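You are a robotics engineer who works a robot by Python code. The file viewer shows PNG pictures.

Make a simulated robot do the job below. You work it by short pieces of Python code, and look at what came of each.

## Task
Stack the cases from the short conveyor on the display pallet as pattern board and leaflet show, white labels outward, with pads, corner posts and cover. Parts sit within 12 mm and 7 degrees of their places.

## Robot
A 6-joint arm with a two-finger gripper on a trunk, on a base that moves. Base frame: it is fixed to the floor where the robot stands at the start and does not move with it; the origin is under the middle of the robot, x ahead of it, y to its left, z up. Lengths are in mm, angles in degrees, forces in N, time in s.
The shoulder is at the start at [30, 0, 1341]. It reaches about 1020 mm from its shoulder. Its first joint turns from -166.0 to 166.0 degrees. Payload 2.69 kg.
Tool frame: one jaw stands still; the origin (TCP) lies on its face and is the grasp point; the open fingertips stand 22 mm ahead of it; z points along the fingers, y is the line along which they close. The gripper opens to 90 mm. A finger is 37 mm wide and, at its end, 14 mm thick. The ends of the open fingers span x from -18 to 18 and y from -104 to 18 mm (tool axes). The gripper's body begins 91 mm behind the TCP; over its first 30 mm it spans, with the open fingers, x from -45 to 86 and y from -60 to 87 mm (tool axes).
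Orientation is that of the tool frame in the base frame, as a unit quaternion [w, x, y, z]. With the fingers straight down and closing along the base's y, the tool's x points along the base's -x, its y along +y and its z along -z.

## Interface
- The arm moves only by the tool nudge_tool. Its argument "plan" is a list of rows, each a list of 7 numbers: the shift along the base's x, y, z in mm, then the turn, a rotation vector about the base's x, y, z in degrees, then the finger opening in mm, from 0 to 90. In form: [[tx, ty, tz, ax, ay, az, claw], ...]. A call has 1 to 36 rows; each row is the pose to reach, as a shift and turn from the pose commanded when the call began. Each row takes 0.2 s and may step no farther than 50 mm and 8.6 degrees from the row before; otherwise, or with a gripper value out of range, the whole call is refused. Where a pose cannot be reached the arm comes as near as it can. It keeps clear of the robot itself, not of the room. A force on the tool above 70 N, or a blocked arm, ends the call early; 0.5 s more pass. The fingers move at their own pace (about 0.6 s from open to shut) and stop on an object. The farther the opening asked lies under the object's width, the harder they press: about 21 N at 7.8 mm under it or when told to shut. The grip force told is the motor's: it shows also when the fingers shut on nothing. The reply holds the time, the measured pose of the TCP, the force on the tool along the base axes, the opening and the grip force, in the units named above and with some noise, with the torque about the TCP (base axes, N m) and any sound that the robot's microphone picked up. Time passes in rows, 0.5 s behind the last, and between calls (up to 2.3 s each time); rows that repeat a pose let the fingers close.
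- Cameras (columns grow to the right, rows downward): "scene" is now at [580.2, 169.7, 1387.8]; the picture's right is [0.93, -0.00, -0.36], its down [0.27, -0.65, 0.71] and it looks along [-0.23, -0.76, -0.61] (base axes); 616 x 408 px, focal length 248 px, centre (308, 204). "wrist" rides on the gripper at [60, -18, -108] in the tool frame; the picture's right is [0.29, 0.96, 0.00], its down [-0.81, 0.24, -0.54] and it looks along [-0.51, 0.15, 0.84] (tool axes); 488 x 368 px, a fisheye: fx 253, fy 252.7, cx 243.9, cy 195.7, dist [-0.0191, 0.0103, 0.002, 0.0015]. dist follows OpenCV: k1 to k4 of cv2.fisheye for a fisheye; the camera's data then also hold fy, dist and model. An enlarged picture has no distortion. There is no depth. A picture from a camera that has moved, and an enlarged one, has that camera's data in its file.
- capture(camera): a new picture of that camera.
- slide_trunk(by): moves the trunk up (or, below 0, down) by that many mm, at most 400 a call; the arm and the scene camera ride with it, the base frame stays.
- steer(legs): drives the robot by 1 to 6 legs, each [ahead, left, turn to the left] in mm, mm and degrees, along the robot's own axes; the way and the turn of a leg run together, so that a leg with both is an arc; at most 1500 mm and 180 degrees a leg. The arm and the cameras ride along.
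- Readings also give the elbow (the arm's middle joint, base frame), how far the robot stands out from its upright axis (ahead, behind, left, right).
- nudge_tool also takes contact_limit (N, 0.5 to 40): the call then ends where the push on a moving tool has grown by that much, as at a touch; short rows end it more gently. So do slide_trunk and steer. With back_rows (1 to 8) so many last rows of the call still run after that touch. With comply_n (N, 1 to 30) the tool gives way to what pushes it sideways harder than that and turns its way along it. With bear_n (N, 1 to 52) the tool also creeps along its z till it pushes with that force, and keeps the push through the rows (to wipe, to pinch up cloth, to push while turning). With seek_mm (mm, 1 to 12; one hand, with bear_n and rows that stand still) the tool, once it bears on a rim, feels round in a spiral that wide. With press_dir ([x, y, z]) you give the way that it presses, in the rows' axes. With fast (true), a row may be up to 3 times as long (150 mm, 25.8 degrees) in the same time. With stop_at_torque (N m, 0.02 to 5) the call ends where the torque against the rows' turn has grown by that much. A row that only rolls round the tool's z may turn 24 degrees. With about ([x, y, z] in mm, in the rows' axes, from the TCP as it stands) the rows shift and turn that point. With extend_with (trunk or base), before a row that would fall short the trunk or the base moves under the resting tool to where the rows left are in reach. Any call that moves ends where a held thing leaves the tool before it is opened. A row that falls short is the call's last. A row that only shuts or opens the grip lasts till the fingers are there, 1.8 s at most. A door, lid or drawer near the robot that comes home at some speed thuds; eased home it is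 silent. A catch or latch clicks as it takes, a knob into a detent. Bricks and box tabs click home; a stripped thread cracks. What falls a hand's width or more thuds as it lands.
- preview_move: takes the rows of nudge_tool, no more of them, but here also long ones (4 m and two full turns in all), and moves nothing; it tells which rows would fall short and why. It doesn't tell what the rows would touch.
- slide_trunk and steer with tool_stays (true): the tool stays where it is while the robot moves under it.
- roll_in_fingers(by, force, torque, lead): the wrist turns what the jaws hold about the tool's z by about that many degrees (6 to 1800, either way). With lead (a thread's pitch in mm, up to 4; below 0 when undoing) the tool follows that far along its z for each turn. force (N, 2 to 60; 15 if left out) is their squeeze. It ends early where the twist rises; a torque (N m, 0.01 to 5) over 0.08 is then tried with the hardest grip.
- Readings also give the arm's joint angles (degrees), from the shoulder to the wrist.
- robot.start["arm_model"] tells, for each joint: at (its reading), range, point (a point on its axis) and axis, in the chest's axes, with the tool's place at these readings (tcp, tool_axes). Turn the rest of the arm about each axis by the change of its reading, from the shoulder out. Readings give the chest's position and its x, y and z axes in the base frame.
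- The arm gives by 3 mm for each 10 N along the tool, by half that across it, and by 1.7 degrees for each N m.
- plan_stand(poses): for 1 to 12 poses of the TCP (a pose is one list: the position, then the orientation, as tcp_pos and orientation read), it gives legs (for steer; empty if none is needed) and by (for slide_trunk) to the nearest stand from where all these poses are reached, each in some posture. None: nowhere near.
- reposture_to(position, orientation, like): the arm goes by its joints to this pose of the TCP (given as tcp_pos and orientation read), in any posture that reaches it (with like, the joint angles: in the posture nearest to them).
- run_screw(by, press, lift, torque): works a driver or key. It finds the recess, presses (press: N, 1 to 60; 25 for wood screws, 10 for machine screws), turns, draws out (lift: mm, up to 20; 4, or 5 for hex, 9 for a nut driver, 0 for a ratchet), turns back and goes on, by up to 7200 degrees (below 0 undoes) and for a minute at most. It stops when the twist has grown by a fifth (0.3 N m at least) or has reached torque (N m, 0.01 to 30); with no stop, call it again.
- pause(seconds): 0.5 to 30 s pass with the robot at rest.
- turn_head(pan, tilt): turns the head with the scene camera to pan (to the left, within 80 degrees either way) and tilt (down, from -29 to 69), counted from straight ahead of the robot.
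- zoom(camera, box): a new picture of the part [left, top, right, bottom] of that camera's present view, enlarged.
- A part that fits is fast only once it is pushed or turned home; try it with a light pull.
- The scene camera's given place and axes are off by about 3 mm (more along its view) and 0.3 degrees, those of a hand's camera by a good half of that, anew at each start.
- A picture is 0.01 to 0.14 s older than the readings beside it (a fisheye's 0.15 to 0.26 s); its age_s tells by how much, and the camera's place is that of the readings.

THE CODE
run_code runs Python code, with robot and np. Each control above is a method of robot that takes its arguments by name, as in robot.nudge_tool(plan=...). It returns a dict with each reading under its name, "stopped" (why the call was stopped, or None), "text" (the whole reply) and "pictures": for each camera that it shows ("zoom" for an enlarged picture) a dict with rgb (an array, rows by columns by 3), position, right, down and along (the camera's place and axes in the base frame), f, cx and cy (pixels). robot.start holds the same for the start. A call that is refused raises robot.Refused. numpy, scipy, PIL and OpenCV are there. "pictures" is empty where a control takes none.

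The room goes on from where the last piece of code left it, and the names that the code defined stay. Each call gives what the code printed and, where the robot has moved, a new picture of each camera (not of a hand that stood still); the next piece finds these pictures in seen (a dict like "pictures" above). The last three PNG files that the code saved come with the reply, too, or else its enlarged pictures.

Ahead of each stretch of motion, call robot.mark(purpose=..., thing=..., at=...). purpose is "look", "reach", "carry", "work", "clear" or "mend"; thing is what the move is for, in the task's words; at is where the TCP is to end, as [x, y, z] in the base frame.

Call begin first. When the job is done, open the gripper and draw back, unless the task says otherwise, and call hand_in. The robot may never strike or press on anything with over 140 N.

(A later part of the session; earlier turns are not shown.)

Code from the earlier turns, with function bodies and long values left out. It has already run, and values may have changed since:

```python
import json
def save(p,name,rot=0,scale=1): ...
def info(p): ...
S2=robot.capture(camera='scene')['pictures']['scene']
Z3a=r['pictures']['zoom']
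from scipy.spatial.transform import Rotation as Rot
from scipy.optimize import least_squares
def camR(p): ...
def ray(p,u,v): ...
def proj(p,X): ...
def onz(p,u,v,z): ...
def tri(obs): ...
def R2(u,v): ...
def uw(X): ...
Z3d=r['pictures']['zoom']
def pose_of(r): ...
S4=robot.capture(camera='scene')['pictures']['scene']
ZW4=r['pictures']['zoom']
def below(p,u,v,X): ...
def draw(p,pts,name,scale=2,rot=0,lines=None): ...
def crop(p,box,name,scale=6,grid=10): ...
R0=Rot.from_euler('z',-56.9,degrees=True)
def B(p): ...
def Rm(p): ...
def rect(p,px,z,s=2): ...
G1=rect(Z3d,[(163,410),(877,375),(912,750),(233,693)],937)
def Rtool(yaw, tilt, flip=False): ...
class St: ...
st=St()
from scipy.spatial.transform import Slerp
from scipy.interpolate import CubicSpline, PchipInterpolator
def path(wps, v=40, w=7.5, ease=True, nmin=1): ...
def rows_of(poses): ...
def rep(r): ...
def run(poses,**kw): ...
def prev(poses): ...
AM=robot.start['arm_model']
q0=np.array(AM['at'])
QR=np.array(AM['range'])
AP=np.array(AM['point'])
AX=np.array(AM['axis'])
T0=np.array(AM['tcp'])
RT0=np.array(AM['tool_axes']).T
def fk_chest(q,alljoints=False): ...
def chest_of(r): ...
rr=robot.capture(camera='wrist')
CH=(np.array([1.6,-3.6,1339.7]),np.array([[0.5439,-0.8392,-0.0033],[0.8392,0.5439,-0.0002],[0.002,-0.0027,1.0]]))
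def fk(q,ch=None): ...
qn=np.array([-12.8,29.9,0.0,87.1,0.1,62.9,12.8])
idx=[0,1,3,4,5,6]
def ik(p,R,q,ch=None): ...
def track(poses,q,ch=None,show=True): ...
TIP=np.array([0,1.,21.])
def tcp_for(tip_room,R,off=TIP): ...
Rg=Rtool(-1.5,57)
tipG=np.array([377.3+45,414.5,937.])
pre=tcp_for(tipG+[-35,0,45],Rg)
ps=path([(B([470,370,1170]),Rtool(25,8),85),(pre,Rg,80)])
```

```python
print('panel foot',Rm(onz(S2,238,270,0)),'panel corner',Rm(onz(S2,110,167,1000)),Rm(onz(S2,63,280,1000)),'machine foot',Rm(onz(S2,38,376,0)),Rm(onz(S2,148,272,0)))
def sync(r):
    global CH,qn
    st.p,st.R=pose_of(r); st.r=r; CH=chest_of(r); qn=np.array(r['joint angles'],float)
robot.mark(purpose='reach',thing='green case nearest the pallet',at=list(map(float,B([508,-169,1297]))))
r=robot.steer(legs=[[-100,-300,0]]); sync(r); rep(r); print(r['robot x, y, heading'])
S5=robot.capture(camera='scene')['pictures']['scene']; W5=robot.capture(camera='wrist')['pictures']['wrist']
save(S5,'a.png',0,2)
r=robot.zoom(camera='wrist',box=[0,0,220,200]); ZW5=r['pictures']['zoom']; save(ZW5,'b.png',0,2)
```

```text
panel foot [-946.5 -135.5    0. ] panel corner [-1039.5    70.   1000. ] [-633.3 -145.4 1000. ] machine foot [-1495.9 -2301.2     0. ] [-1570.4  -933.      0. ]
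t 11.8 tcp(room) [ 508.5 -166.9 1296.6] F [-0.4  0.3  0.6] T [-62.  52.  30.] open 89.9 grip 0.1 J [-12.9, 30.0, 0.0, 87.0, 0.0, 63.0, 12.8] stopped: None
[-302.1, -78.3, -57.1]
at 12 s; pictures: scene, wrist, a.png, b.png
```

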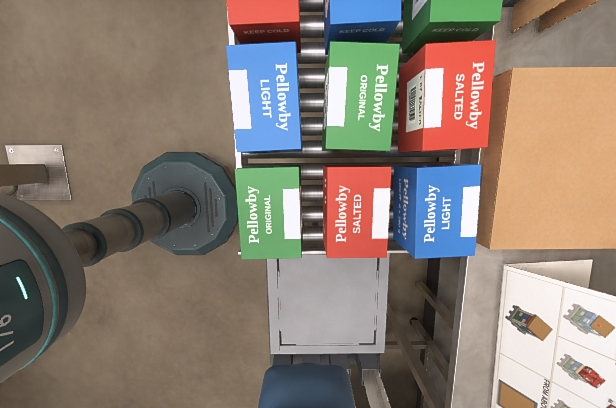

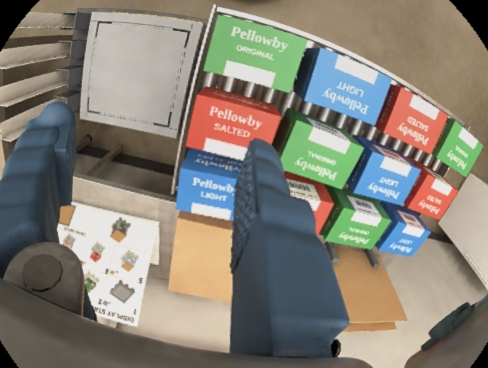

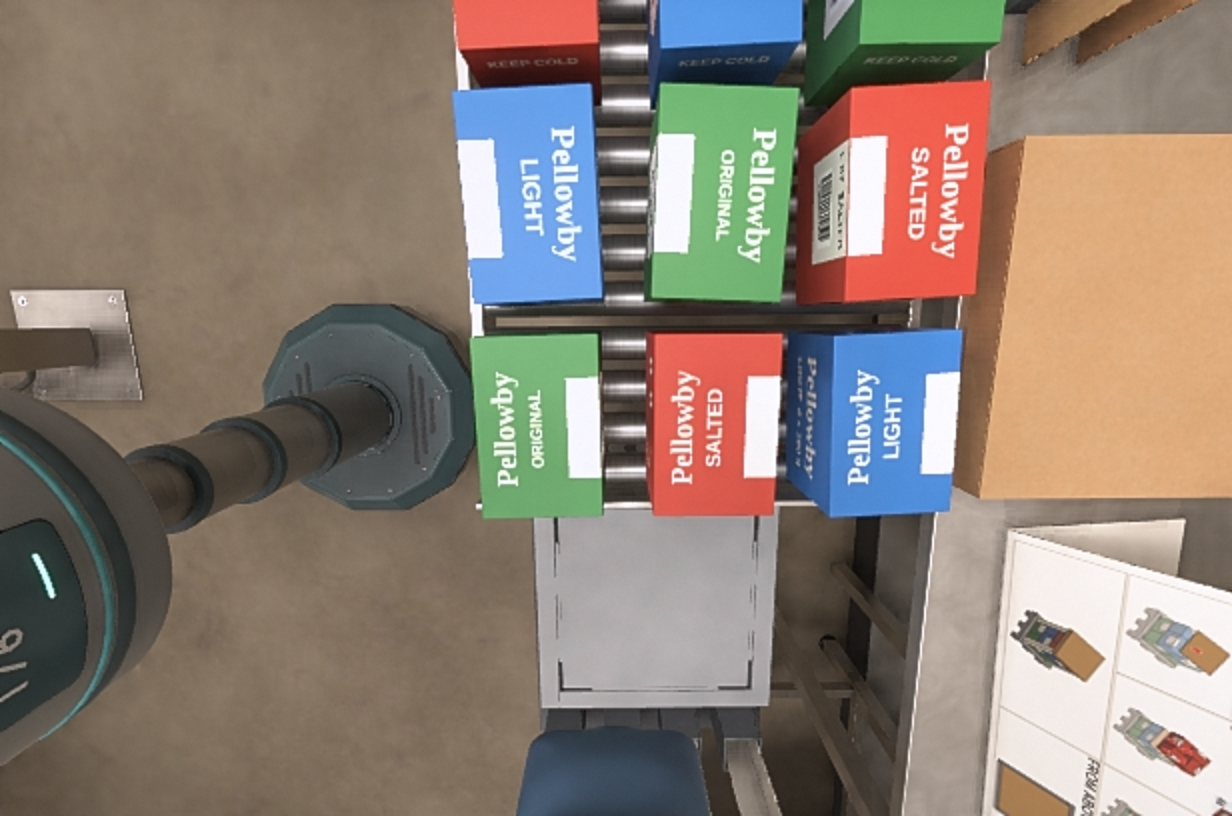

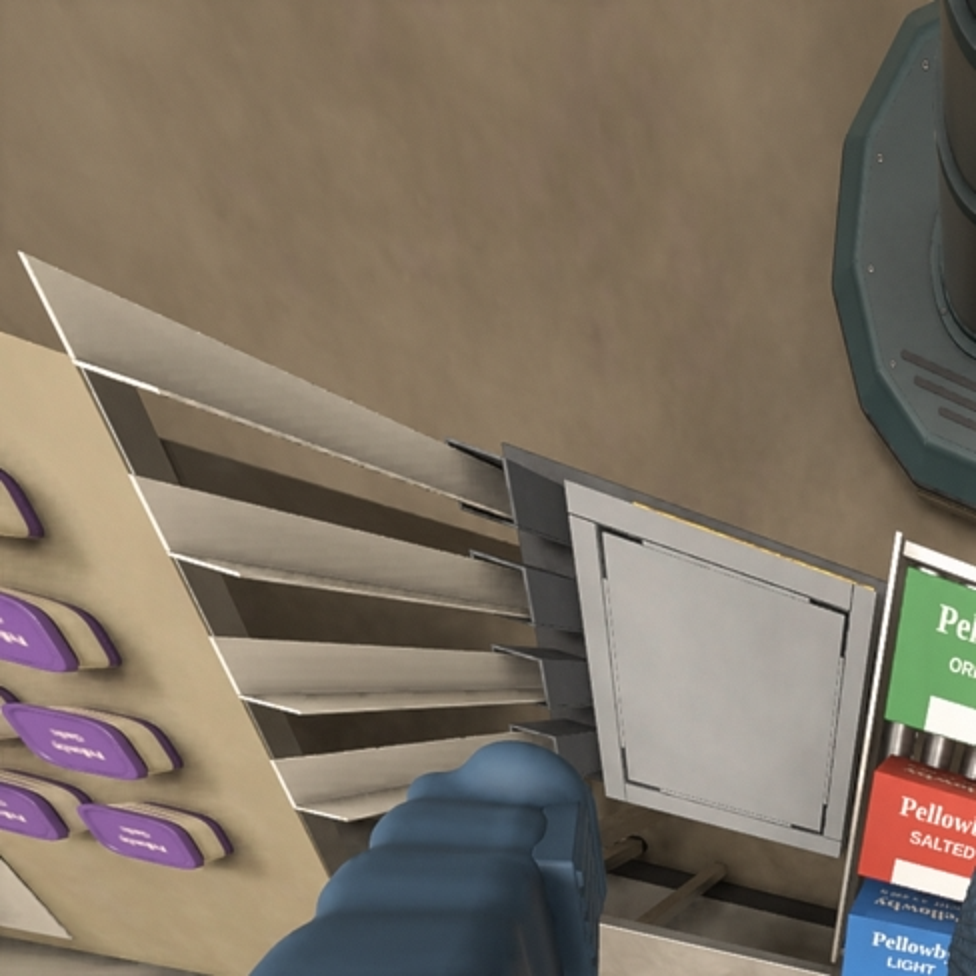

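```python
Q=[]
for a,b in zip([(360,455),(484,451),(499,620),(383,623)],[(453,92),(590,84),(603,298),(475,303)]):
    X,e=tri([(S4,a[0]/2,a[1]/2),(S5,b[0]/2,b[1]/2)]); Q.append(Rm(X)); print(Rm(X),e)
print([round(np.linalg.norm(Q[i]-Q[(i+1)%4]),1) for i in range(4)])
X,e=tri([(ZW5,564/2,479/2),(Z3a,*R2(778,478))]); print('pallet',Rm(X),e)
X,e=tri([(ZW5,564/2,479/2),(ZW4,228/2,238/2)]); print('pallet',Rm(X),e)
X,e=tri([(ZW5,606/2,797/2),(ZW4,416/2,766/2)]); print('pallet',Rm(X),e)
X,e=tri([(ZW5,20/2,252/2),(Z3a,*R2(1060,355))]); print('post',Rm(X),e)
r=robot.zoom(camera='scene',box=[255,240,400,385]); Z5a=r['pictures']['zoom']; save(Z5a,'a.png',90,2)
r=robot.zoom(camera='scene',box=[490,260,616,408]); Z5b=r['pictures']['zoom']; save(Z5b,'b.png',90,2)
r=robot.zoom(camera='scene',box=[220,155,330,270]); Z5c=r['pictures']['zoom']; save(Z5c,'c.png',0,2)
```

```text
[378.4 109.6 937. ] [array([0.8, 0.1]), array([-0.9, -0.4])]
[488.5 113.7 938. ] [array([-0.2, -0. ]), array([0.2, 0.1])]
[496.6 -50.6 941.5] [array([0.4, 0.1]), array([-0.4, -0.1])]
[387.7 -54.  941.1] [array([1.1, 0.1]), array([-1.2, -0.4])]
[np.float64(110.2), np.float64(164.5), np.float64(109.0), np.float64(163.8)]
pallet [ 401.9 -665.7  689.3] [array([2.7, 5.1]), array([-3.2, -2.4])]
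pallet [ 393.5 -678.1  677.5] [array([ 0.1, -0.2]), array([-0. ,  0.3])]
pallet [ 751.3 -670.   683.7] [array([ 0.1, -0.2]), array([-0.2,  0.3])]
post [ 398.7 -803.5  942.8] [array([-6.8, -6.6]), array([2.1, 1. ])]
at 12 s; pictures: a.png, b.png, c.png
```

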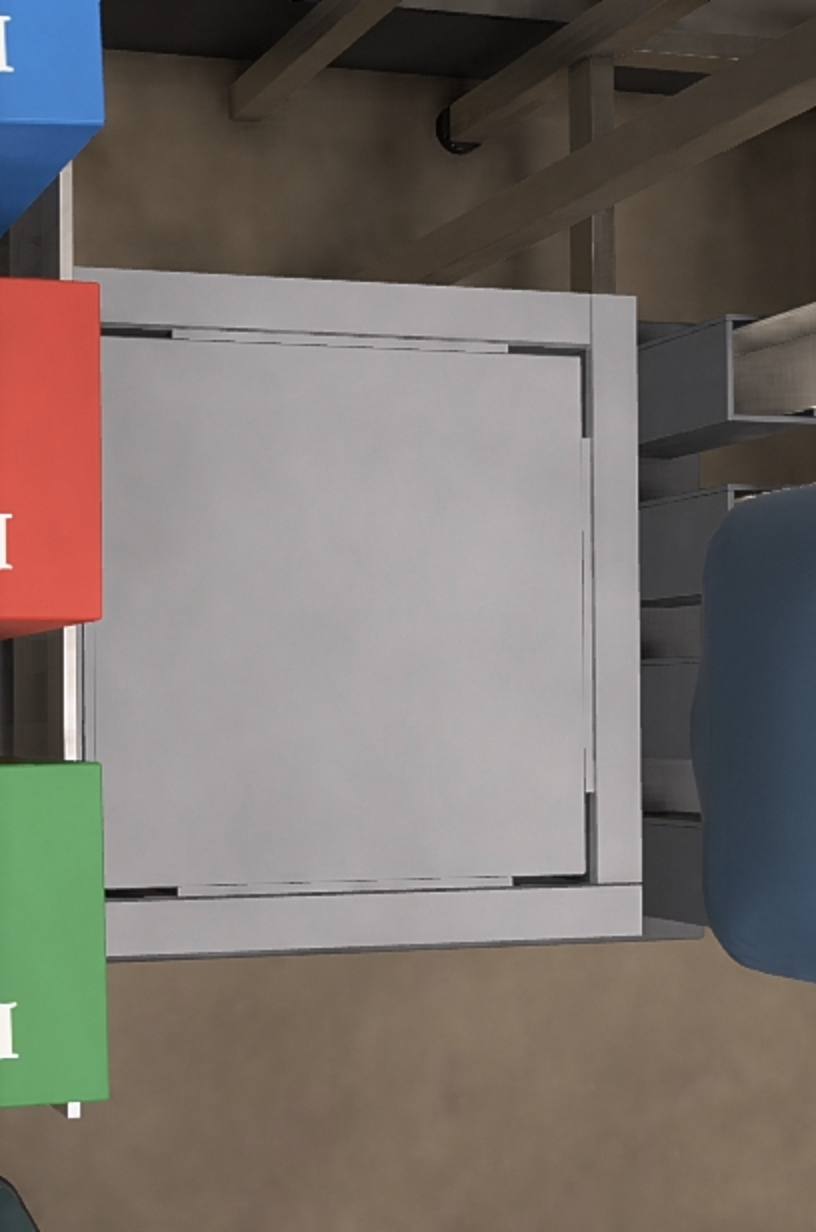

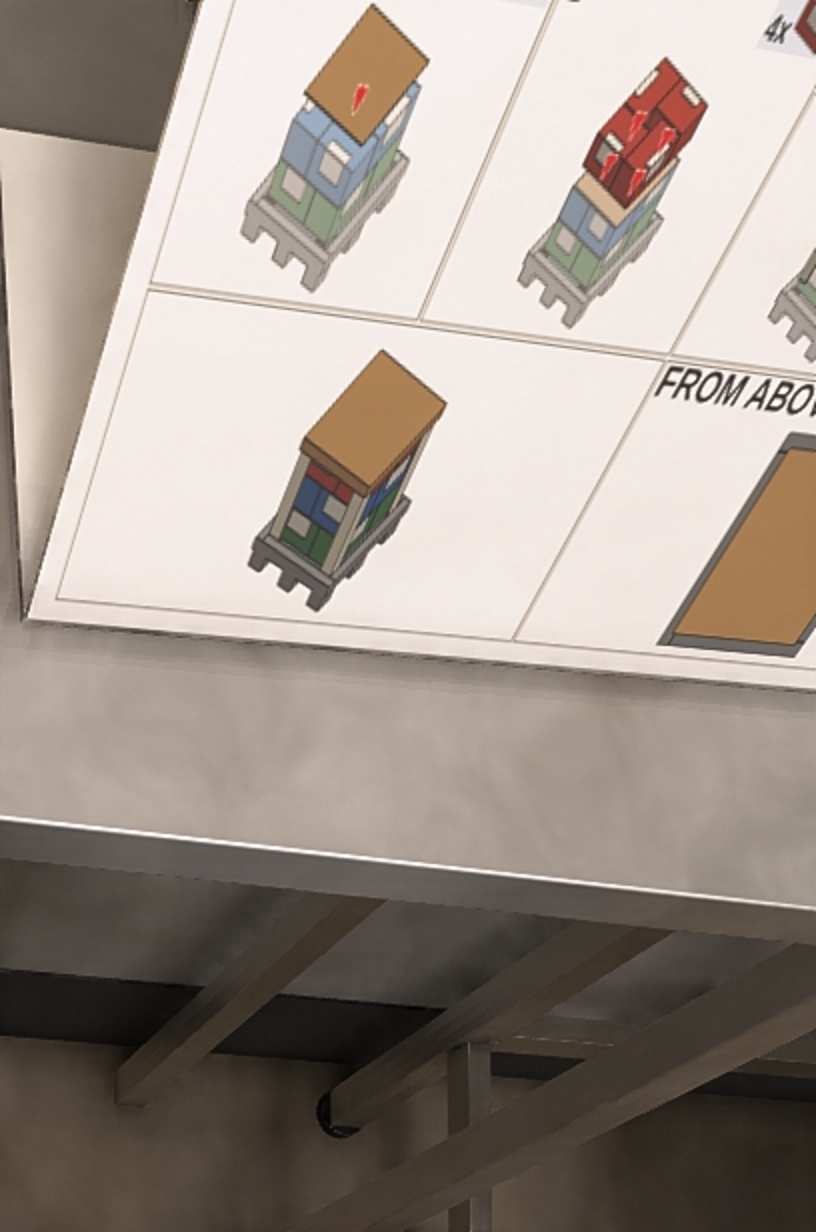

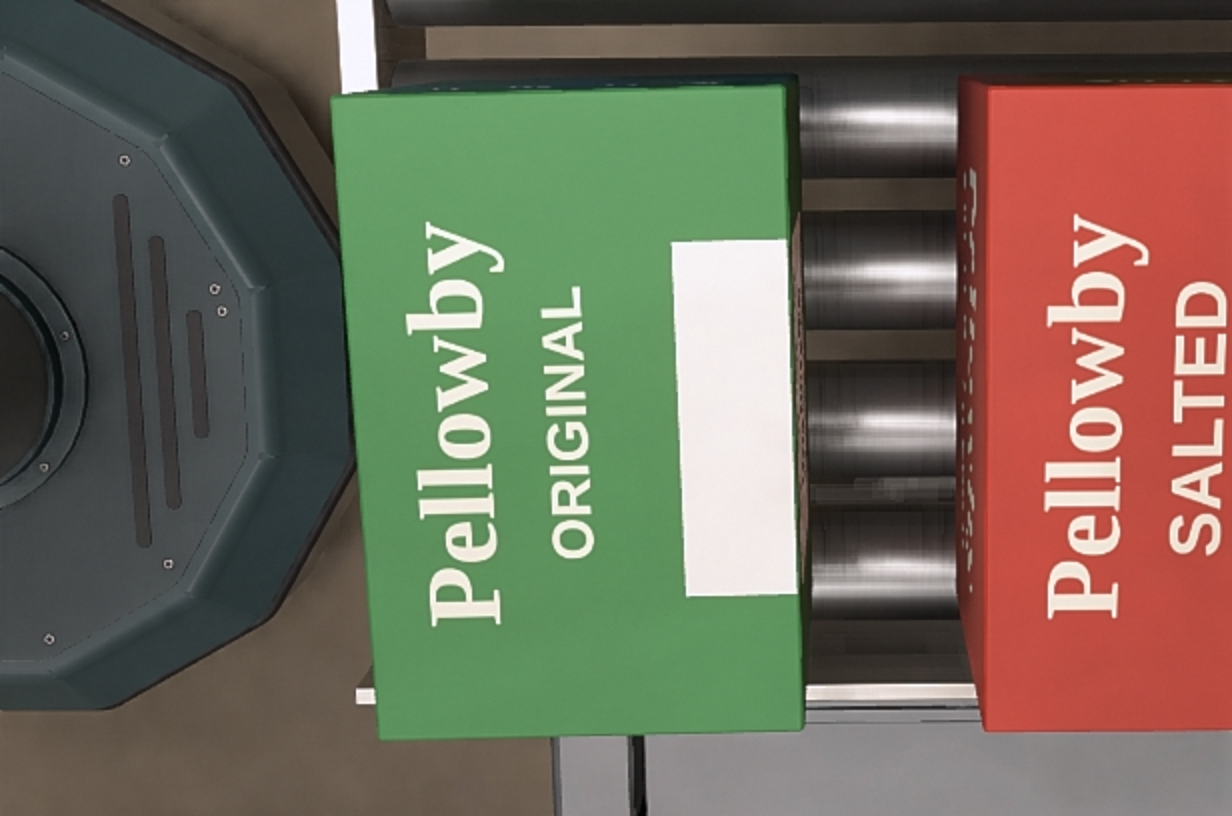

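```python
G2=rect(Z5c,[(330,97),(784,85),(802,730),(379,740)],938); print(G2, G2.mean(0))
d=G2[0]-G2[3]+G2[1]-G2[2]; yawG=np.degrees(np.arctan2(-d[0],d[1])); print(yawG)
edge=(G2[0]+G2[3])/2
Rg=Rtool(yawG,55)
tipG=edge+[42,0,0]
pre=tcp_for(tipG+[-30,0,40],Rg)
for g in ([-20,20,0,130,20,-50,90],[-20,20,0,130,160,50,-90],[-20,20,0,130,-160,50,-90]):
    print(ik(pre,Rg,g))
ps=path([(pre,Rg,80)]); track(ps,qn); prev(ps);
```

```text
[[ 382.4  -83.3  938. ]
 [ 492.1  -80.7  938. ]
 [ 495.2 -245.2  938. ]
 [ 386.  -247.7  938. ]] [ 438.9 -164.2  938. ]
1.166852485655698
(array([-26.9,  63.2,   0. , 137.8,  21.5, -74.3,  99.3]), np.float64(2.8867623918238266e-13))
(array([-26.8,  63.2,   0. , 137.8, 201.4,  74.3, -80.7]), np.float64(5.040918383420628e-13))
(array([ -26.8,   63.2,    0. ,  137.8, -158.6,   74.3,  -80.7]), np.float64(4.319463840217869e-13))
[ 506.  -166.8 1290.6] [-12.7  30.1   0.   88.4   0.6  60.5  13.9] 0.0 margin 54
[ 499.2 -166.8 1274.6] [-12.2  28.7   0.   93.5   2.6  54.1  16.5] 0.0 margin 54
[ 489.9 -166.7 1252.7] [-11.6  27.2   0.  100.2   5.6  45.2  19.5] 0.0 margin 47
[ 480.6 -166.7 1230.7] [-11.2  26.2   0.  106.5   9.4  36.   21.5] 0.0 margin 40
[ 471.3 -166.6 1208.8] [-10.9  25.8   0.  112.5  14.9  26.6  21.8] 0.0 margin 34
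[ 462.  -166.5 1186.8] [-10.8  26.    0.  118.1  24.9  17.3  17.5] 0.0 margin 29
[ 452.7 -166.4 1164.9] [-11.   26.9   0.  123.3  54.2   8.9  -5.9] 0.0 margin 24
[ 443.5 -166.4 1142.9] [-11.5  28.7   0.  128.  130.3   8.6 -75.9] 0.0 margin 19
[ 434.2 -166.3 1121. ] [ -12.3   31.4    0.   132.   162.4   17.5 -101.5] 0.0 margin 2
[ 424.9 -166.2 1099. ] [ -13.5   35.1    0.   135.4  173.5   28.  -105.4] 0.0 margin -9
[ 415.6 -166.2 1077. ] [ -15.2   39.7    0.   137.8  179.9   38.8 -103.9] 0.0 margin -16
[ 406.3 -166.1 1055.1] [ -17.4   45.1    0.   139.4  185.    49.4 -100. ] 0.0 margin -21
[ 397.  -166.  1033.1] [-20.1  51.    0.  139.9 190.   59.2 -94.6] 0.0 margin -26
[ 387.7 -166.  1011.2] [-23.2  57.1   0.  139.3 195.4  67.6 -88.1] 0.0 margin -31
[ 381.  -165.9  995.2] [-25.8  61.6   0.  138.3 199.7  72.7 -82.8] 0.0 margin -36
[ 378.4 -165.9  989.2] [-26.8  63.2   0.  137.8 201.4  74.3 -80.7] 0.0 margin -37
would fall short: row 8, 9, 10, 11, 12, 13, 14, 15, 16 (row 8: the arm can't take that pose from this posture; short by 18.0 mm and 5.0 degrees; another posture of the arm reaches the last pose; with extend_with the robot looks for a place from which the rows are in reach)
at 12 s; pictures: scene, wrist
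```

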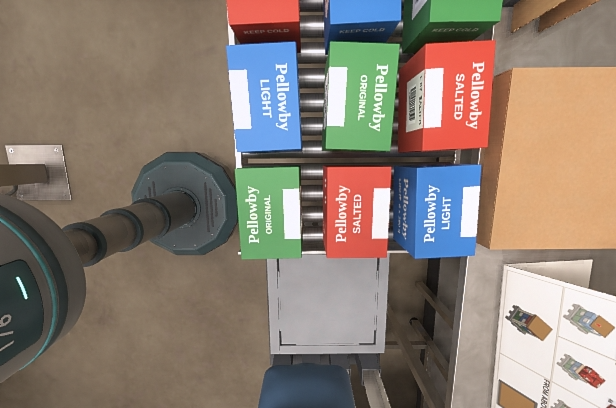

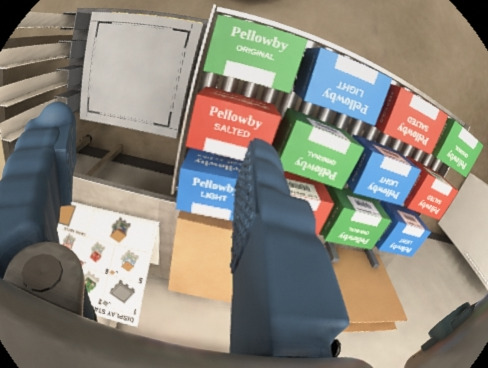

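```python
pre2=tcp_for(tipG+[-45,0,75],Rg)
qt,_=ik(pre2,Rg,[-20,20,0,130,20,-50,90]); print(qt)
for s in np.linspace(0,1,9):
    p,R=fk(qn+(qt-qn)*s); print(Rm(p),Rm(p+R@[0,-104,10]),Rm(p+R@[0,130,-60]))
def quat(R): x,y,z,w=R.as_quat(); return [float(w),float(x),float(y),float(z)]
```

```text
[-28.3  57.7   0.  142.9  22.7 -73.8  99.6]
[ 505.2 -166.9 1300.2] [ 505.  -271.  1290.3] [ 505.4  -36.9 1360.1]
[ 514.8 -135.3 1225.6] [ 496.6 -236.6 1207.2] [ 532.5  -11.8 1295.7]
[ 513.1 -111.7 1159.5] [ 477.3 -205.5 1130.8] [ 548.1    0.4 1241.5]
[ 502.1  -98.2 1103.4] [ 450.7 -180.  1063.6] [ 551.4   -2.5 1197.7]
[ 483.4  -95.9 1058.9] [ 420.6 -162.  1007.9] [ 541.8  -19.9 1165.2]
[ 458.6 -104.2 1027.5] [ 389.9 -152.5  965.3] [ 519.3  -49.3 1145. ]
[ 429.3 -121.  1010.6] [ 361.  -151.6  937.8] [ 484.6  -86.6 1138.1]
[ 397.1 -143.  1009.5] [ 334.9 -157.5  926.8] [ 440.1 -126.9 1145.1]
[ 363.4 -165.9 1024.2] [ 312.  -166.9  933.3] [ 388.8 -165.4 1165.1]
at 12 s; pictures: none, as the robot has not moved
```

```python
pre2=tcp_for(tipG+[-25,0,120],Rg)
qt,_=ik(pre2,Rg,[-20,20,0,130,20,-50,90]); print(qt)
low=min(Rm(fk(qn+(qt-qn)*s)[0]+fk(qn+(qt-qn)*s)[1]@[0,-104,10])[2] for s in np.linspace(0,1,17)); print(low)
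assert low>960 and qt[3]<146
robot.mark(purpose='reach',thing='green case nearest the pallet',at=list(map(float,tcp_for(tipG,Rg))))
r=robot.reposture_to(position=list(map(float,pre2)),orientation=quat(Rg),like=list(map(float,qt))); sync(r); rep(r)
st.p,st.R=pre2,Rg
```

```text
[-26.4  48.7   0.  144.   22.2 -66.7  95.9]
972.8800684264902
t 15.9 tcp(room) [ 383.6 -166.7 1069.2] F [-0.3  1.  -0.2] T [ 19.  11. -10.] open 89.9 grip 0.1 J [-26.6, 48.4, 0.0, 144.4, 22.3, -66.9, 95.9] stopped: None
at 16 s; pictures: scene, wrist
```

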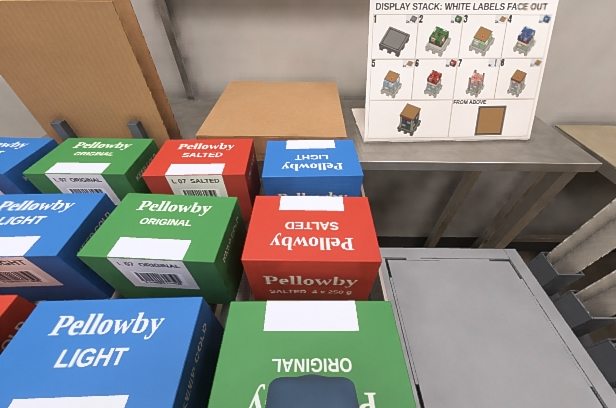

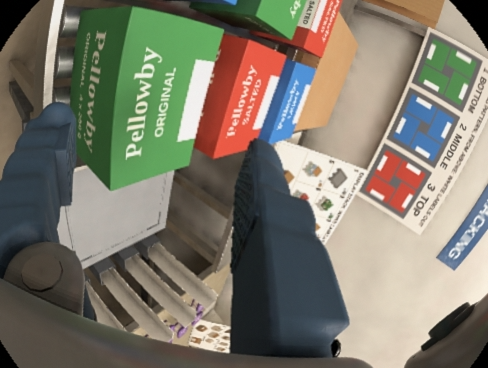

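```python
S6=seen['scene']; W6=seen['wrist']
r=robot.zoom(camera='scene',box=[360,0,560,145]); save(r['pictures']['zoom'],'a.png',0,2)
r=robot.zoom(camera='wrist',box=[355,20,488,240]); save(r['pictures']['zoom'],'b.png',100,2)
r=robot.zoom(camera='wrist',box=[40,0,240,200]); ZW6=r['pictures']['zoom']; draw(ZW6,[B(x) for x in G2]+[B(x-[0,0,117]) for x in G2],'c.png')
```

```text
at 16 s; pictures: a.png, b.png, c.png
```

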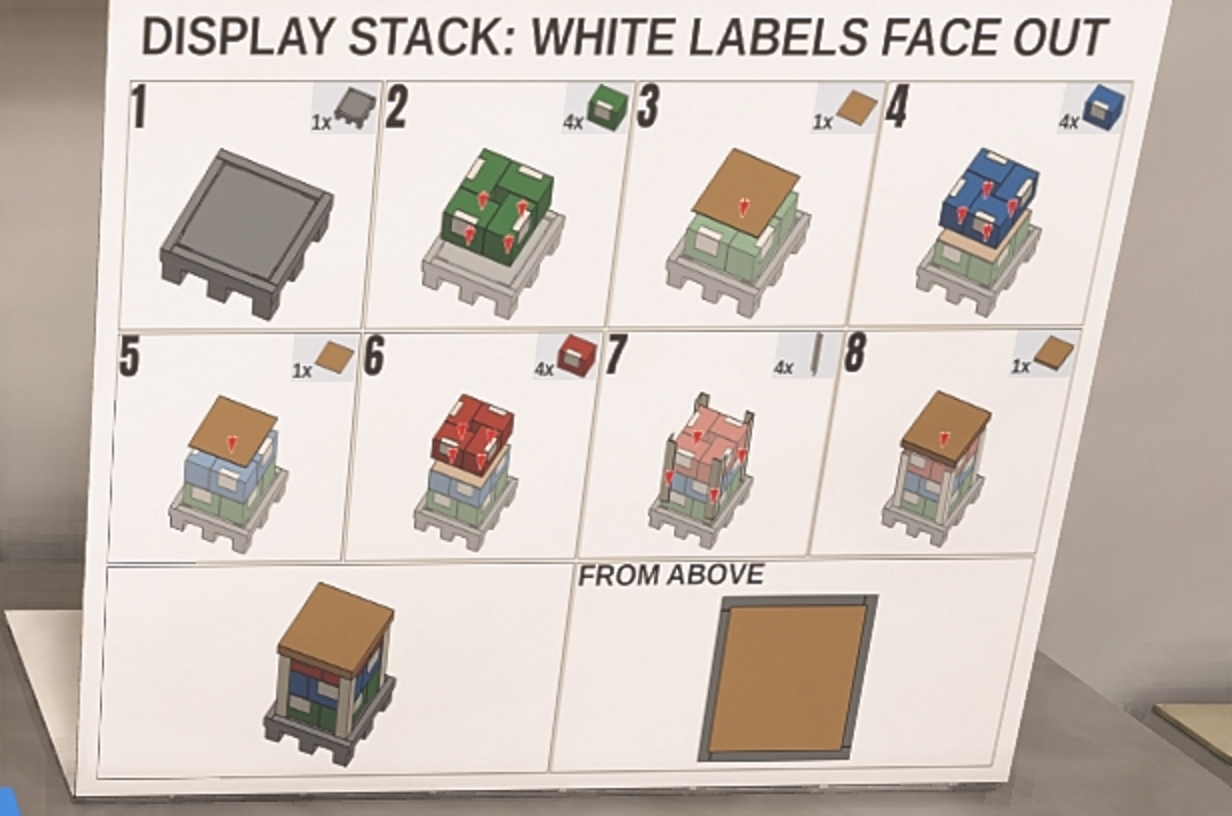

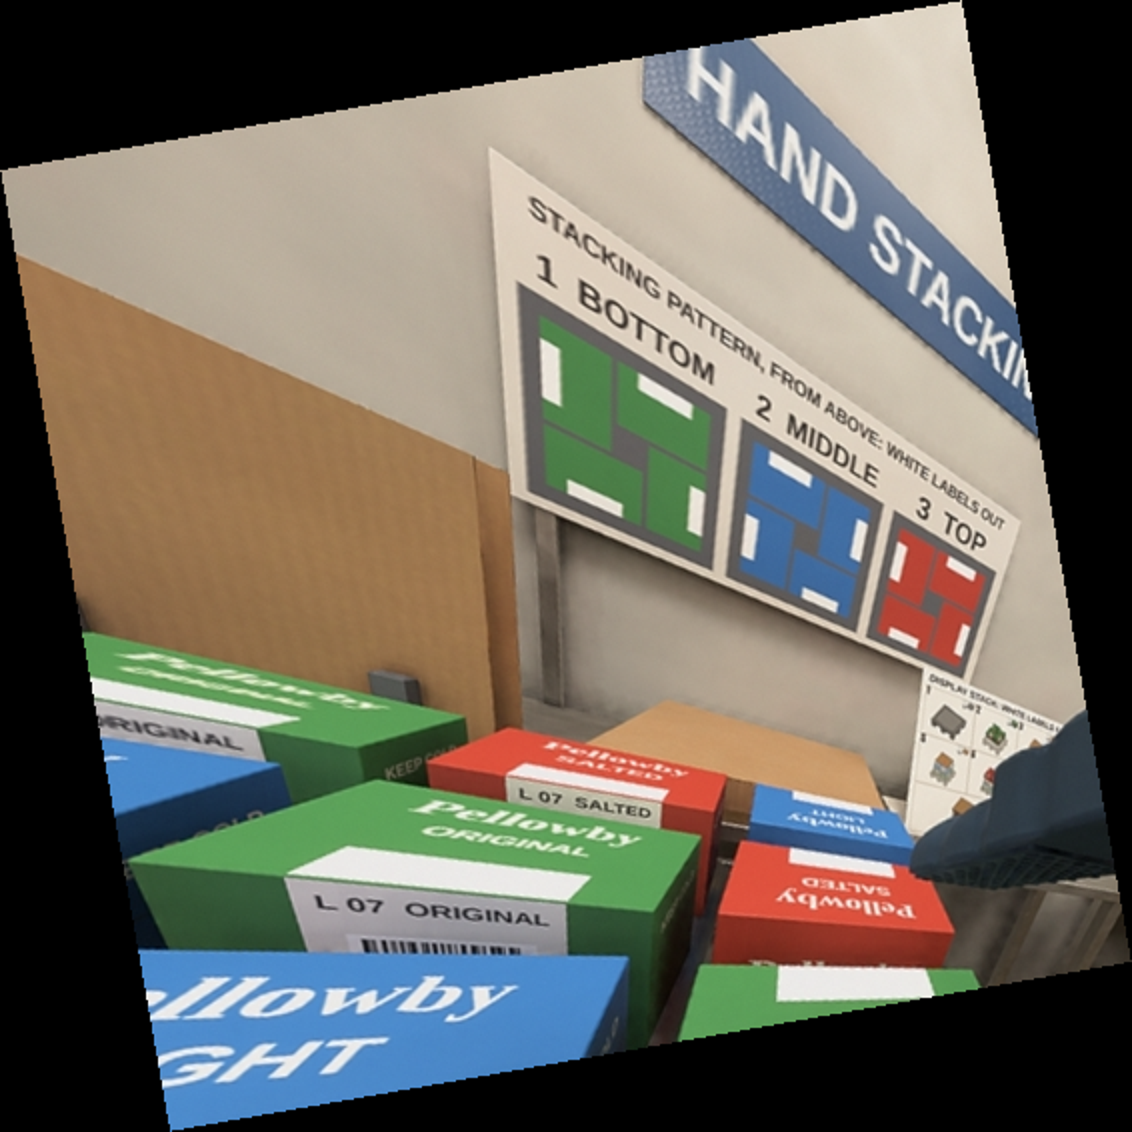

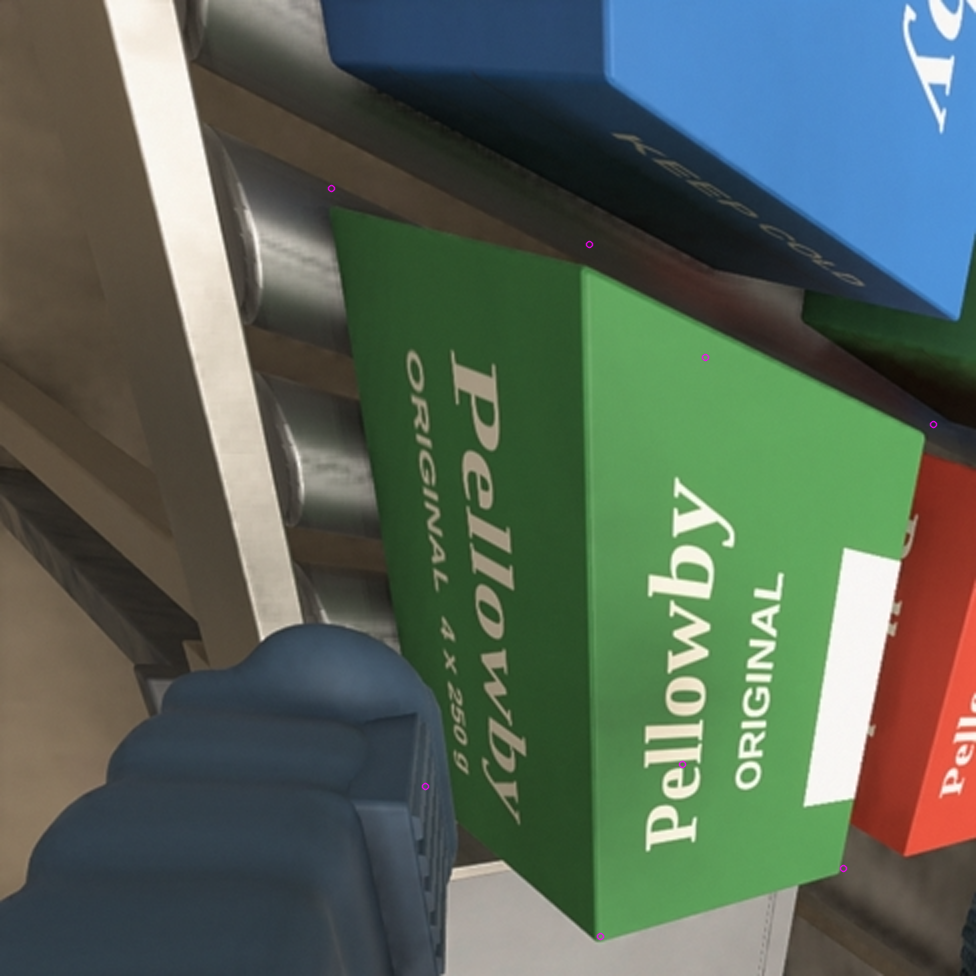

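```python
CL,CW,CHt=165.,110.,115.
def boxpt(x,s):  # x: centre a,b, top z, yaw ; s: (+-1 across, +-1 along, 0 top/1 bottom)
    c,sn=np.cos(np.radians(x[3])),np.sin(np.radians(x[3])); l=np.array([s[0]*CW/2,s[1]*CL/2])
    return np.array([x[0]+c*l[0]-sn*l[1],x[1]+sn*l[0]+c*l[1],x[2]-s[2]*CHt])
def fitbox(obs,x0):
    f=lambda x: np.concatenate([proj(p,B(boxpt(x,s)))[0]-np.array(uv) for p,s,uv in obs])
    s=least_squares(f,x0); return s.x,np.abs(s.fun).max()
h=lambda u,v:((u+.5)/2-.5,(v+.5)/2-.5)
xg,e=fitbox([(ZW6,(-1,1,0),h(584,266)),(ZW6,(1,1,0),h(926,434)),(ZW6,(1,-1,0),h(840,870)),(ZW6,(-1,-1,0),h(598,941)),(ZW6,(-1,1,1),h(331,207))],[439,-164,938,1]); print(xg,e)
edge=boxpt(xg,(-1,0,0)); edge[2]=938; tipG=edge+[42,0,0]
ps=path([(tcp_for(tipG+[-10,0,40],Rg),Rg,82),(tcp_for(tipG+[0,0,9],Rg),Rg,80)],v=30)
r=run(ps)
ZW7=robot.zoom(camera='wrist',box=[40,40,330,330])['pictures']['zoom']; save(ZW7,'a.png',0,2)
```

```text
[ 439.8 -167.7  935.3    1.6] 0.9806515699619354
t 17.5 tcp(room) [ 409.2 -170.9  957.2] F [ 0.3 -0.9 -0.5] T [  9. -42.  40.] open 79.8 grip 0.1 J [-23.9, 66.9, 0.0, 131.7, 19.4, -72.5, 97.2] stopped: None
   | joints allow a turn about the tool's z of: [70.0, -270.0]
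at 17 s; pictures: scene, wrist, a.png
```

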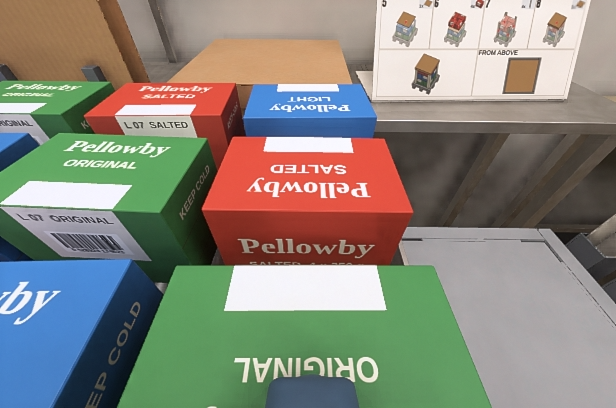

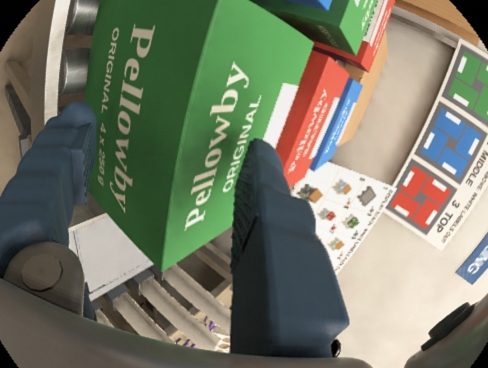

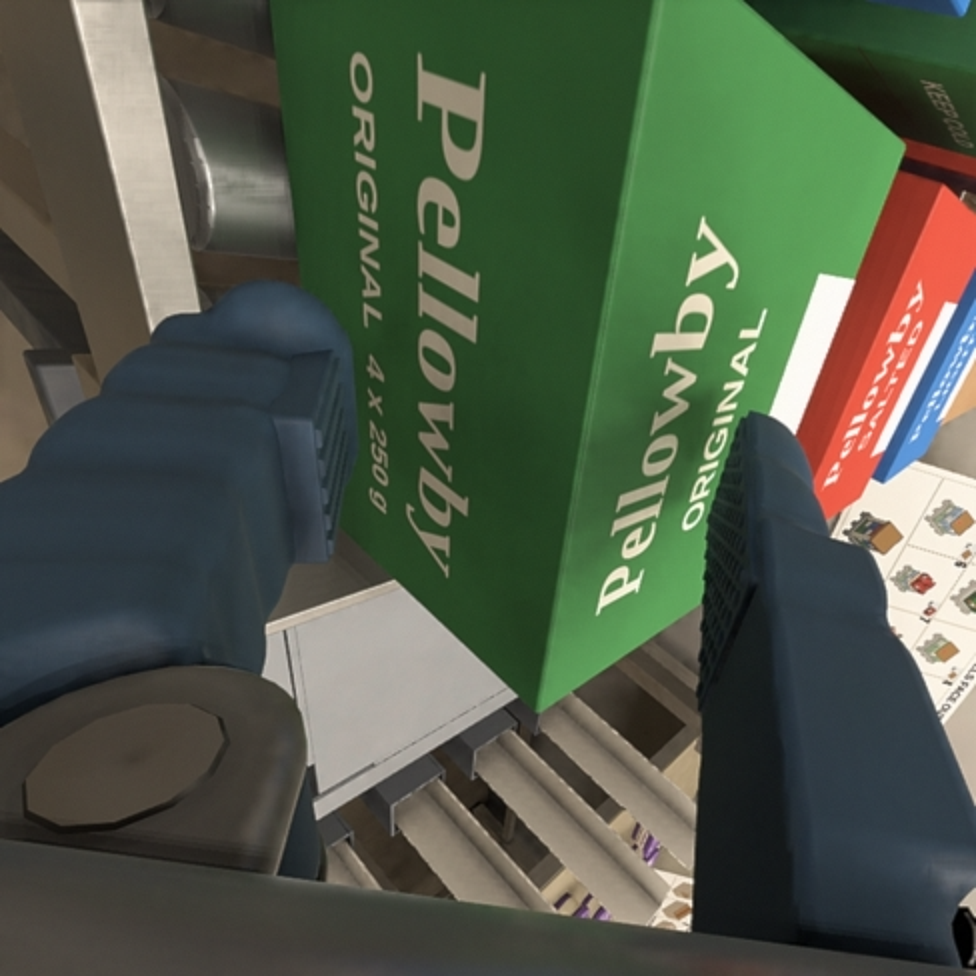

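```python
print('cmd',Rm(st.p))
def line(dv,n,o=None,R=None):
    return [(st.p+B(dv)*(i+1)/n,R or st.R,st.o if o is None else o) for i in range(n)]
def hold(n,o=None): return [(st.p,st.R,st.o if o is None else o)]*n
Rk=st.R
r=run(line([0,0,-16],10),contact_limit=2.0); print(Rm(pose_of(r)[0]+pose_of(r)[1].apply(TIP)))
```

```text
cmd [ 409.1 -169.5  958.2]
t 19.3 tcp(room) [ 409.8 -170.5  950.5] F [-0.5  0.7  1.7] T [19. 11. 50.] open 79.8 grip 0.1 J [-24.0, 68.1, 0.0, 130.8, 19.4, -72.8, 97.4] stopped: stopped in row 7: the force on the tool changed by as much as was asked; the commanded pose now lies on the row's line, as far along as the tool got
   | joints allow a turn about the tool's z of: [70.0, -270.0]
   | stopped in row 7: the force on the tool changed by as much as was asked; the commanded pose now lies on the row's line, as far along as the tool got
[ 427.5 -170.2  939.2]
at 19 s; pictures: scene, wrist
```

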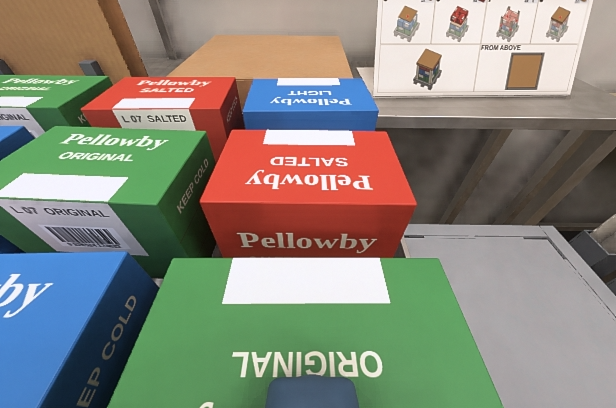

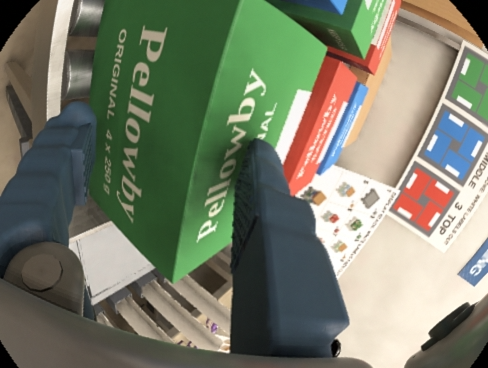

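```python
st.R=Rk
robot.mark(purpose='work',thing='pinch the green case over its top edge',at=list(map(float,st.p)))
r=run(line([0,0,-1.2],1)+[(st.p+B([0,0,-1.2]),st.R,80)]*3)
for o in (72,66,60):
    r=run(hold(3,o))
    if r['grip_force']>12: break
```

```text
t 20.2 tcp(room) [ 409.6 -170.6  950.3] F [-1.3  0.   3.6] T [ 48. -55.  20.] open 79.8 grip 0.1 J [-24.0, 68.2, 0.0, 130.8, 19.3, -73.0, 97.5] stopped: None
   | mean force: [-0.43, 0.77, 3.69]
   | joints allow a turn about the tool's z of: [70.0, -270.0]
t 21.2 tcp(room) [ 409.5 -170.6  950.2] F [-0.5 -0.8  3.3] T [  15. -105.   70.] open 72.3 grip 0.1 J [-24.0, 68.3, 0.0, 130.8, 19.3, -73.3, 97.6] stopped: None
   | mean force: [-0.09, 0.34, 4.2]
   | joints allow a turn about the tool's z of: [70.0, -270.0]
t 22.2 tcp(room) [ 409.5 -170.6  950.1] F [-0.2 -0.3  4.2] T [ 34. -58.  10.] open 65.9 grip 0.1 J [-24.0, 68.4, 0.0, 130.8, 19.3, -73.5, 97.6] stopped: None
   | mean force: [-0.2, 0.47, 4.35]
   | joints allow a turn about the tool's z of: [70.0, -270.0]
t 23.2 tcp(room) [ 409.7 -170.6  950.2] F [-2.   0.8  5.1] T [ 37. -72.  20.] open 60.2 grip 0.0 J [-23.8, 68.2, 0.0, 130.8, 19.1, -72.8, 97.5] stopped: None
   | mean force: [-0.97, 1.79, 4.1]
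   | joints allow a turn about the tool's z of: [70.0, -270.0]
at 23 s; pictures: scene, wrist
```

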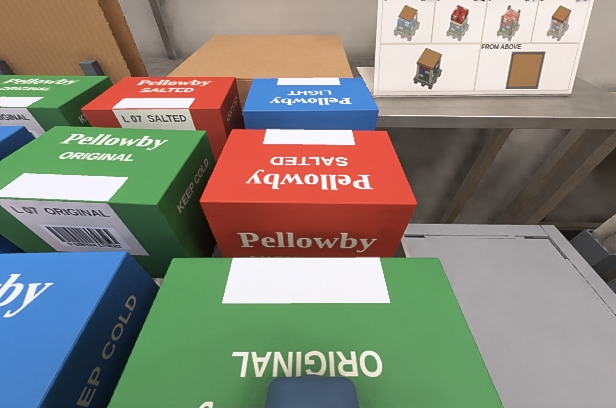

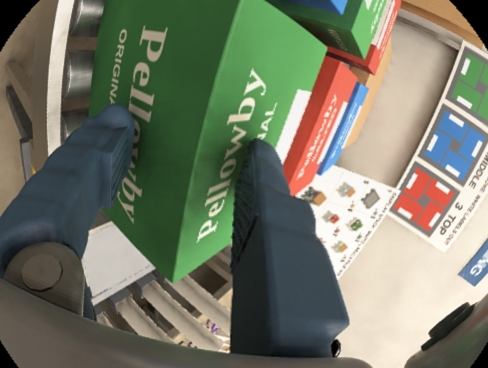

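```python
Wc={60:seen['wrist']}; Sc={60:seen['scene']}
for o in (56,52):
    r=run(hold(4,o)); Wc[o]=robot.capture(camera='wrist')['pictures']['wrist']; Sc[o]=robot.capture(camera='scene')['pictures']['scene']
    if r['grip_force']>12: break
```

```text
t 24.4 tcp(room) [ 409.6 -170.7  950.2] F [-1.1 -0.2  3.1] T [  1. -72.  40.] open 56.6 grip 1.2 J [-23.9, 68.2, 0.0, 130.8, 19.2, -73.0, 97.5] stopped: None
   | mean force: [-0.56, 0.73, 4.4]
   | joints allow a turn about the tool's z of: [70.0, -270.0]
t 25.6 tcp(room) [ 407.9 -169.8  949.9] F [-1.9  0.2  4.5] T [10. 89. 20.] open 53.7 grip 5.9 J [-23.9, 68.2, 0.0, 130.9, 19.1, -72.8, 97.6] stopped: None
   | mean force: [-0.83, 1.69, 4.45]
   | joints allow a turn about the tool's z of: [70.0, -270.0]
at 26 s; pictures: scene, wrist
```

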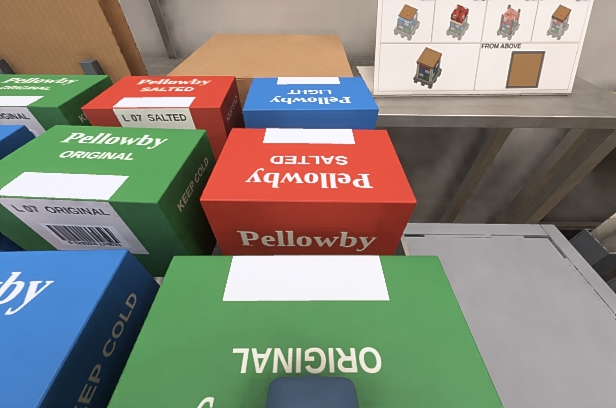

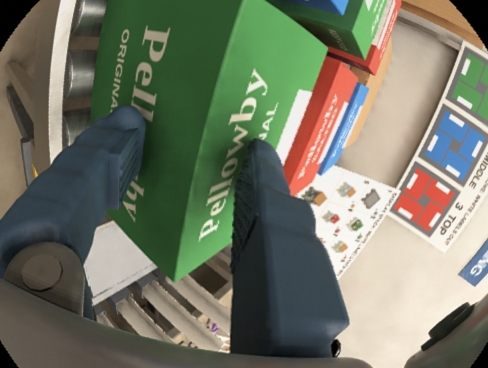

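```python
for o in (48,44):
    r=run(hold(4,o)); Wc[o]=robot.capture(camera='wrist')['pictures']['wrist']; Sc[o]=robot.capture(camera='scene')['pictures']['scene']
    if r['grip_force']>19 or r['opening']<o+1.5: break
```

```text
t 26.8 tcp(room) [ 406.3 -170.8  950.6] F [-4.8  0.3  5.3] T [ 59. 200.  30.] open 50.1 grip 4.5 J [-23.8, 68.1, 0.0, 130.9, 19.0, -72.7, 97.5] stopped: None
   | mean force: [-2.21, 3.61, 5.11]
   | joints allow a turn about the tool's z of: [70.0, -270.0]
t 28.0 tcp(room) [ 408.  -171.1  950.4] F [-4.2  1.1  4.8] T [ 68. 123. -40.] open 44.9 grip 3.8 J [-23.6, 68.0, 0.0, 130.9, 18.8, -72.5, 97.4] stopped: None
   | mean force: [-2.34, 4.58, 5.17]
   | joints allow a turn about the tool's z of: [70.0, -270.0]
at 28 s; pictures: scene, wrist
```

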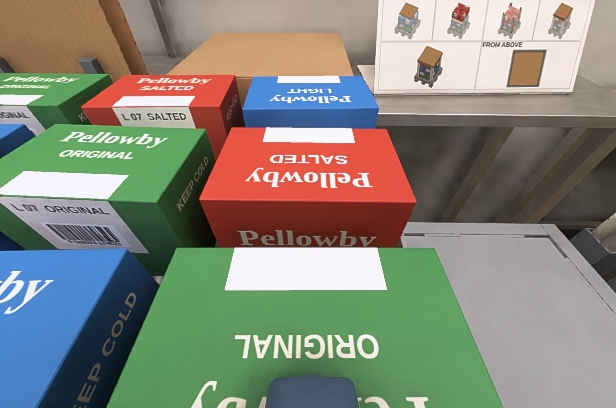

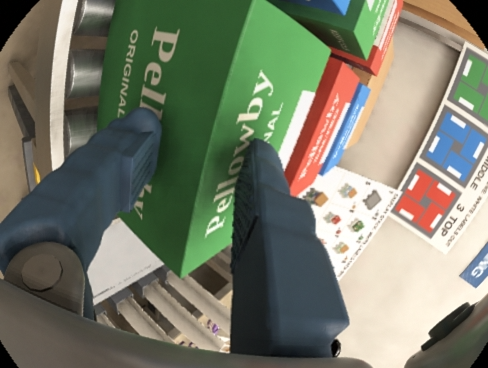

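```python
def mf(r):
    for l in r['text'].split('\n'):
        if l.startswith('mean force'): return Rm(json.loads(l.split(':')[1]))
    return Rm(r['force'])
def quiet(poses,**kw):
    import io,contextlib
    with contextlib.redirect_stdout(io.StringIO()): r=run(poses,**kw)
    p,R=pose_of(r); print('tcp',Rm(p),'cmd',Rm(st.p),'F',mf(r),'T',np.round(Rm(r['ft_torque'])*1000),'o',r['opening'],'g',r['grip_force'],(r['stopped'] or '')[:70])
    return r
def step(dv,n=1,h=3,o=None):
    l=line(dv,n,o); return l+[l[-1]]*h
robot.mark(purpose='look',thing='fingertip friction on the green case',at=list(map(float,st.p+B([-9,0,0]))))
r=quiet(hold(4,70))
Sa=robot.capture(camera='scene')['pictures']['scene']
for i in range(3): r=quiet(step([-3,0,0],2,3))
```

```text
tcp [ 407.4 -171.2  950.9] cmd [ 409.8 -170.5  949.3] F [-0.3 -0.1  1.4] T [ 53. -11.  40.] o 69.7 g 0.1 
tcp [ 405.  -170.   950.3] cmd [ 406.8 -170.5  949.3] F [ 1.2 -1.6  4.1] T [ 17. -83. -30.] o 69.7 g 0.0 
tcp [ 404.7 -169.2  948.3] cmd [ 403.8 -170.5  949.3] F [ 2.4 -0.3  4.3] T [  73. -107.  -20.] o 69.7 g 0.2 
tcp [ 401.7 -169.8  949.1] cmd [ 400.8 -170.5  949.3] F [ 3.1 -0.2  5.1] T [  37. -108.  -20.] o 69.7 g 0.0
at 33 s; pictures: scene, wrist
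```

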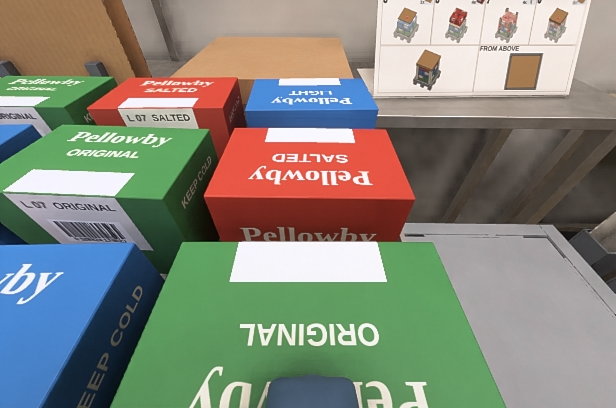

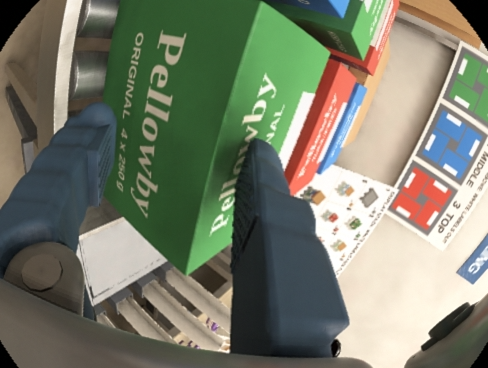

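```python
Sb=seen['scene']
def green_corners(p):
    im=p['rgb'].astype(int); m=((im[...,1]-im[...,0]>25)&(im[...,1]-im[...,2]>25)).astype(np.uint8)
    m[:225]=0; m[:,:120]=0
    ys=[np.argmax(m[:,x]) for x in (200,215,400,415)]
    return ys
for n,p in [('60',Sc[60]),('56',Sc[56]),('52',Sc[52]),('48',Sc[48]),('44',Sc[44]),('open',Sa),('drag',Sb)]:
    ys=green_corners(p); red=Rm(onz(p,*( (410,0) ),938)) if 0 else None
    im=p['rgb'].astype(int); mr=(im[...,0]-im[...,1]>80); yr=np.argmax(mr[120:,260])+120
    print(n,ys,Rm(onz(p,415,ys[3]-.5,938)),Rm(onz(p,200,ys[0]-.5,938)),'red back edge',Rm(onz(p,260,yr-.5,938)))
ZW8=robot.zoom(camera='wrist',box=[200,110,320,260])['pictures']['zoom']; save((255*(ZW8['rgb']/255.)**.6).astype(np.uint8),'a.png',0,2)
ZW9=robot.zoom(camera='wrist',box=[0,80,160,320])['pictures']['zoom']; save((255*(ZW9['rgb']/255.)**.6).astype(np.uint8),'b.png',0,2)
```

```text
60 [np.int64(257), np.int64(258), np.int64(257), np.int64(258)] [ 495.2 -234.8  938. ] [ 493.1 -100.2  938. ] red back edge [ 653.6 -112.6  938. ]
56 [np.int64(257), np.int64(258), np.int64(257), np.int64(258)] [ 495.1 -234.8  938. ] [ 493.  -100.1  938. ] red back edge [ 654.1 -112.5  938. ]
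52 [np.int64(255), np.int64(256), np.int64(255), np.int64(256)] [ 495.3 -235.2  938. ] [ 493.2 -100.1  938. ] red back edge [ 653.6 -112.7  938. ]
48 [np.int64(251), np.int64(252), np.int64(252), np.int64(252)] [ 497.6 -236.1  938. ] [495.4 -99.3 938. ] red back edge [ 654.4 -112.5  938. ]
44 [np.int64(247), np.int64(247), np.int64(247), np.int64(248)] [ 501.3 -237.2  938. ] [498.9 -98.7 938. ] red back edge [ 654.2 -112.8  938. ]
open [np.int64(246), np.int64(247), np.int64(247), np.int64(247)] [ 501.7 -237.7  938. ] [499.3 -98.2 938. ] red back edge [ 654.  -112.7  938. ]
drag [np.int64(241), np.int64(241), np.int64(242), np.int64(242)] [ 501.4 -237.9  938. ] [499.  -95.2 938. ] red back edge [ 654.6 -110.1  938. ]
at 33 s; pictures: a.png, b.png
```

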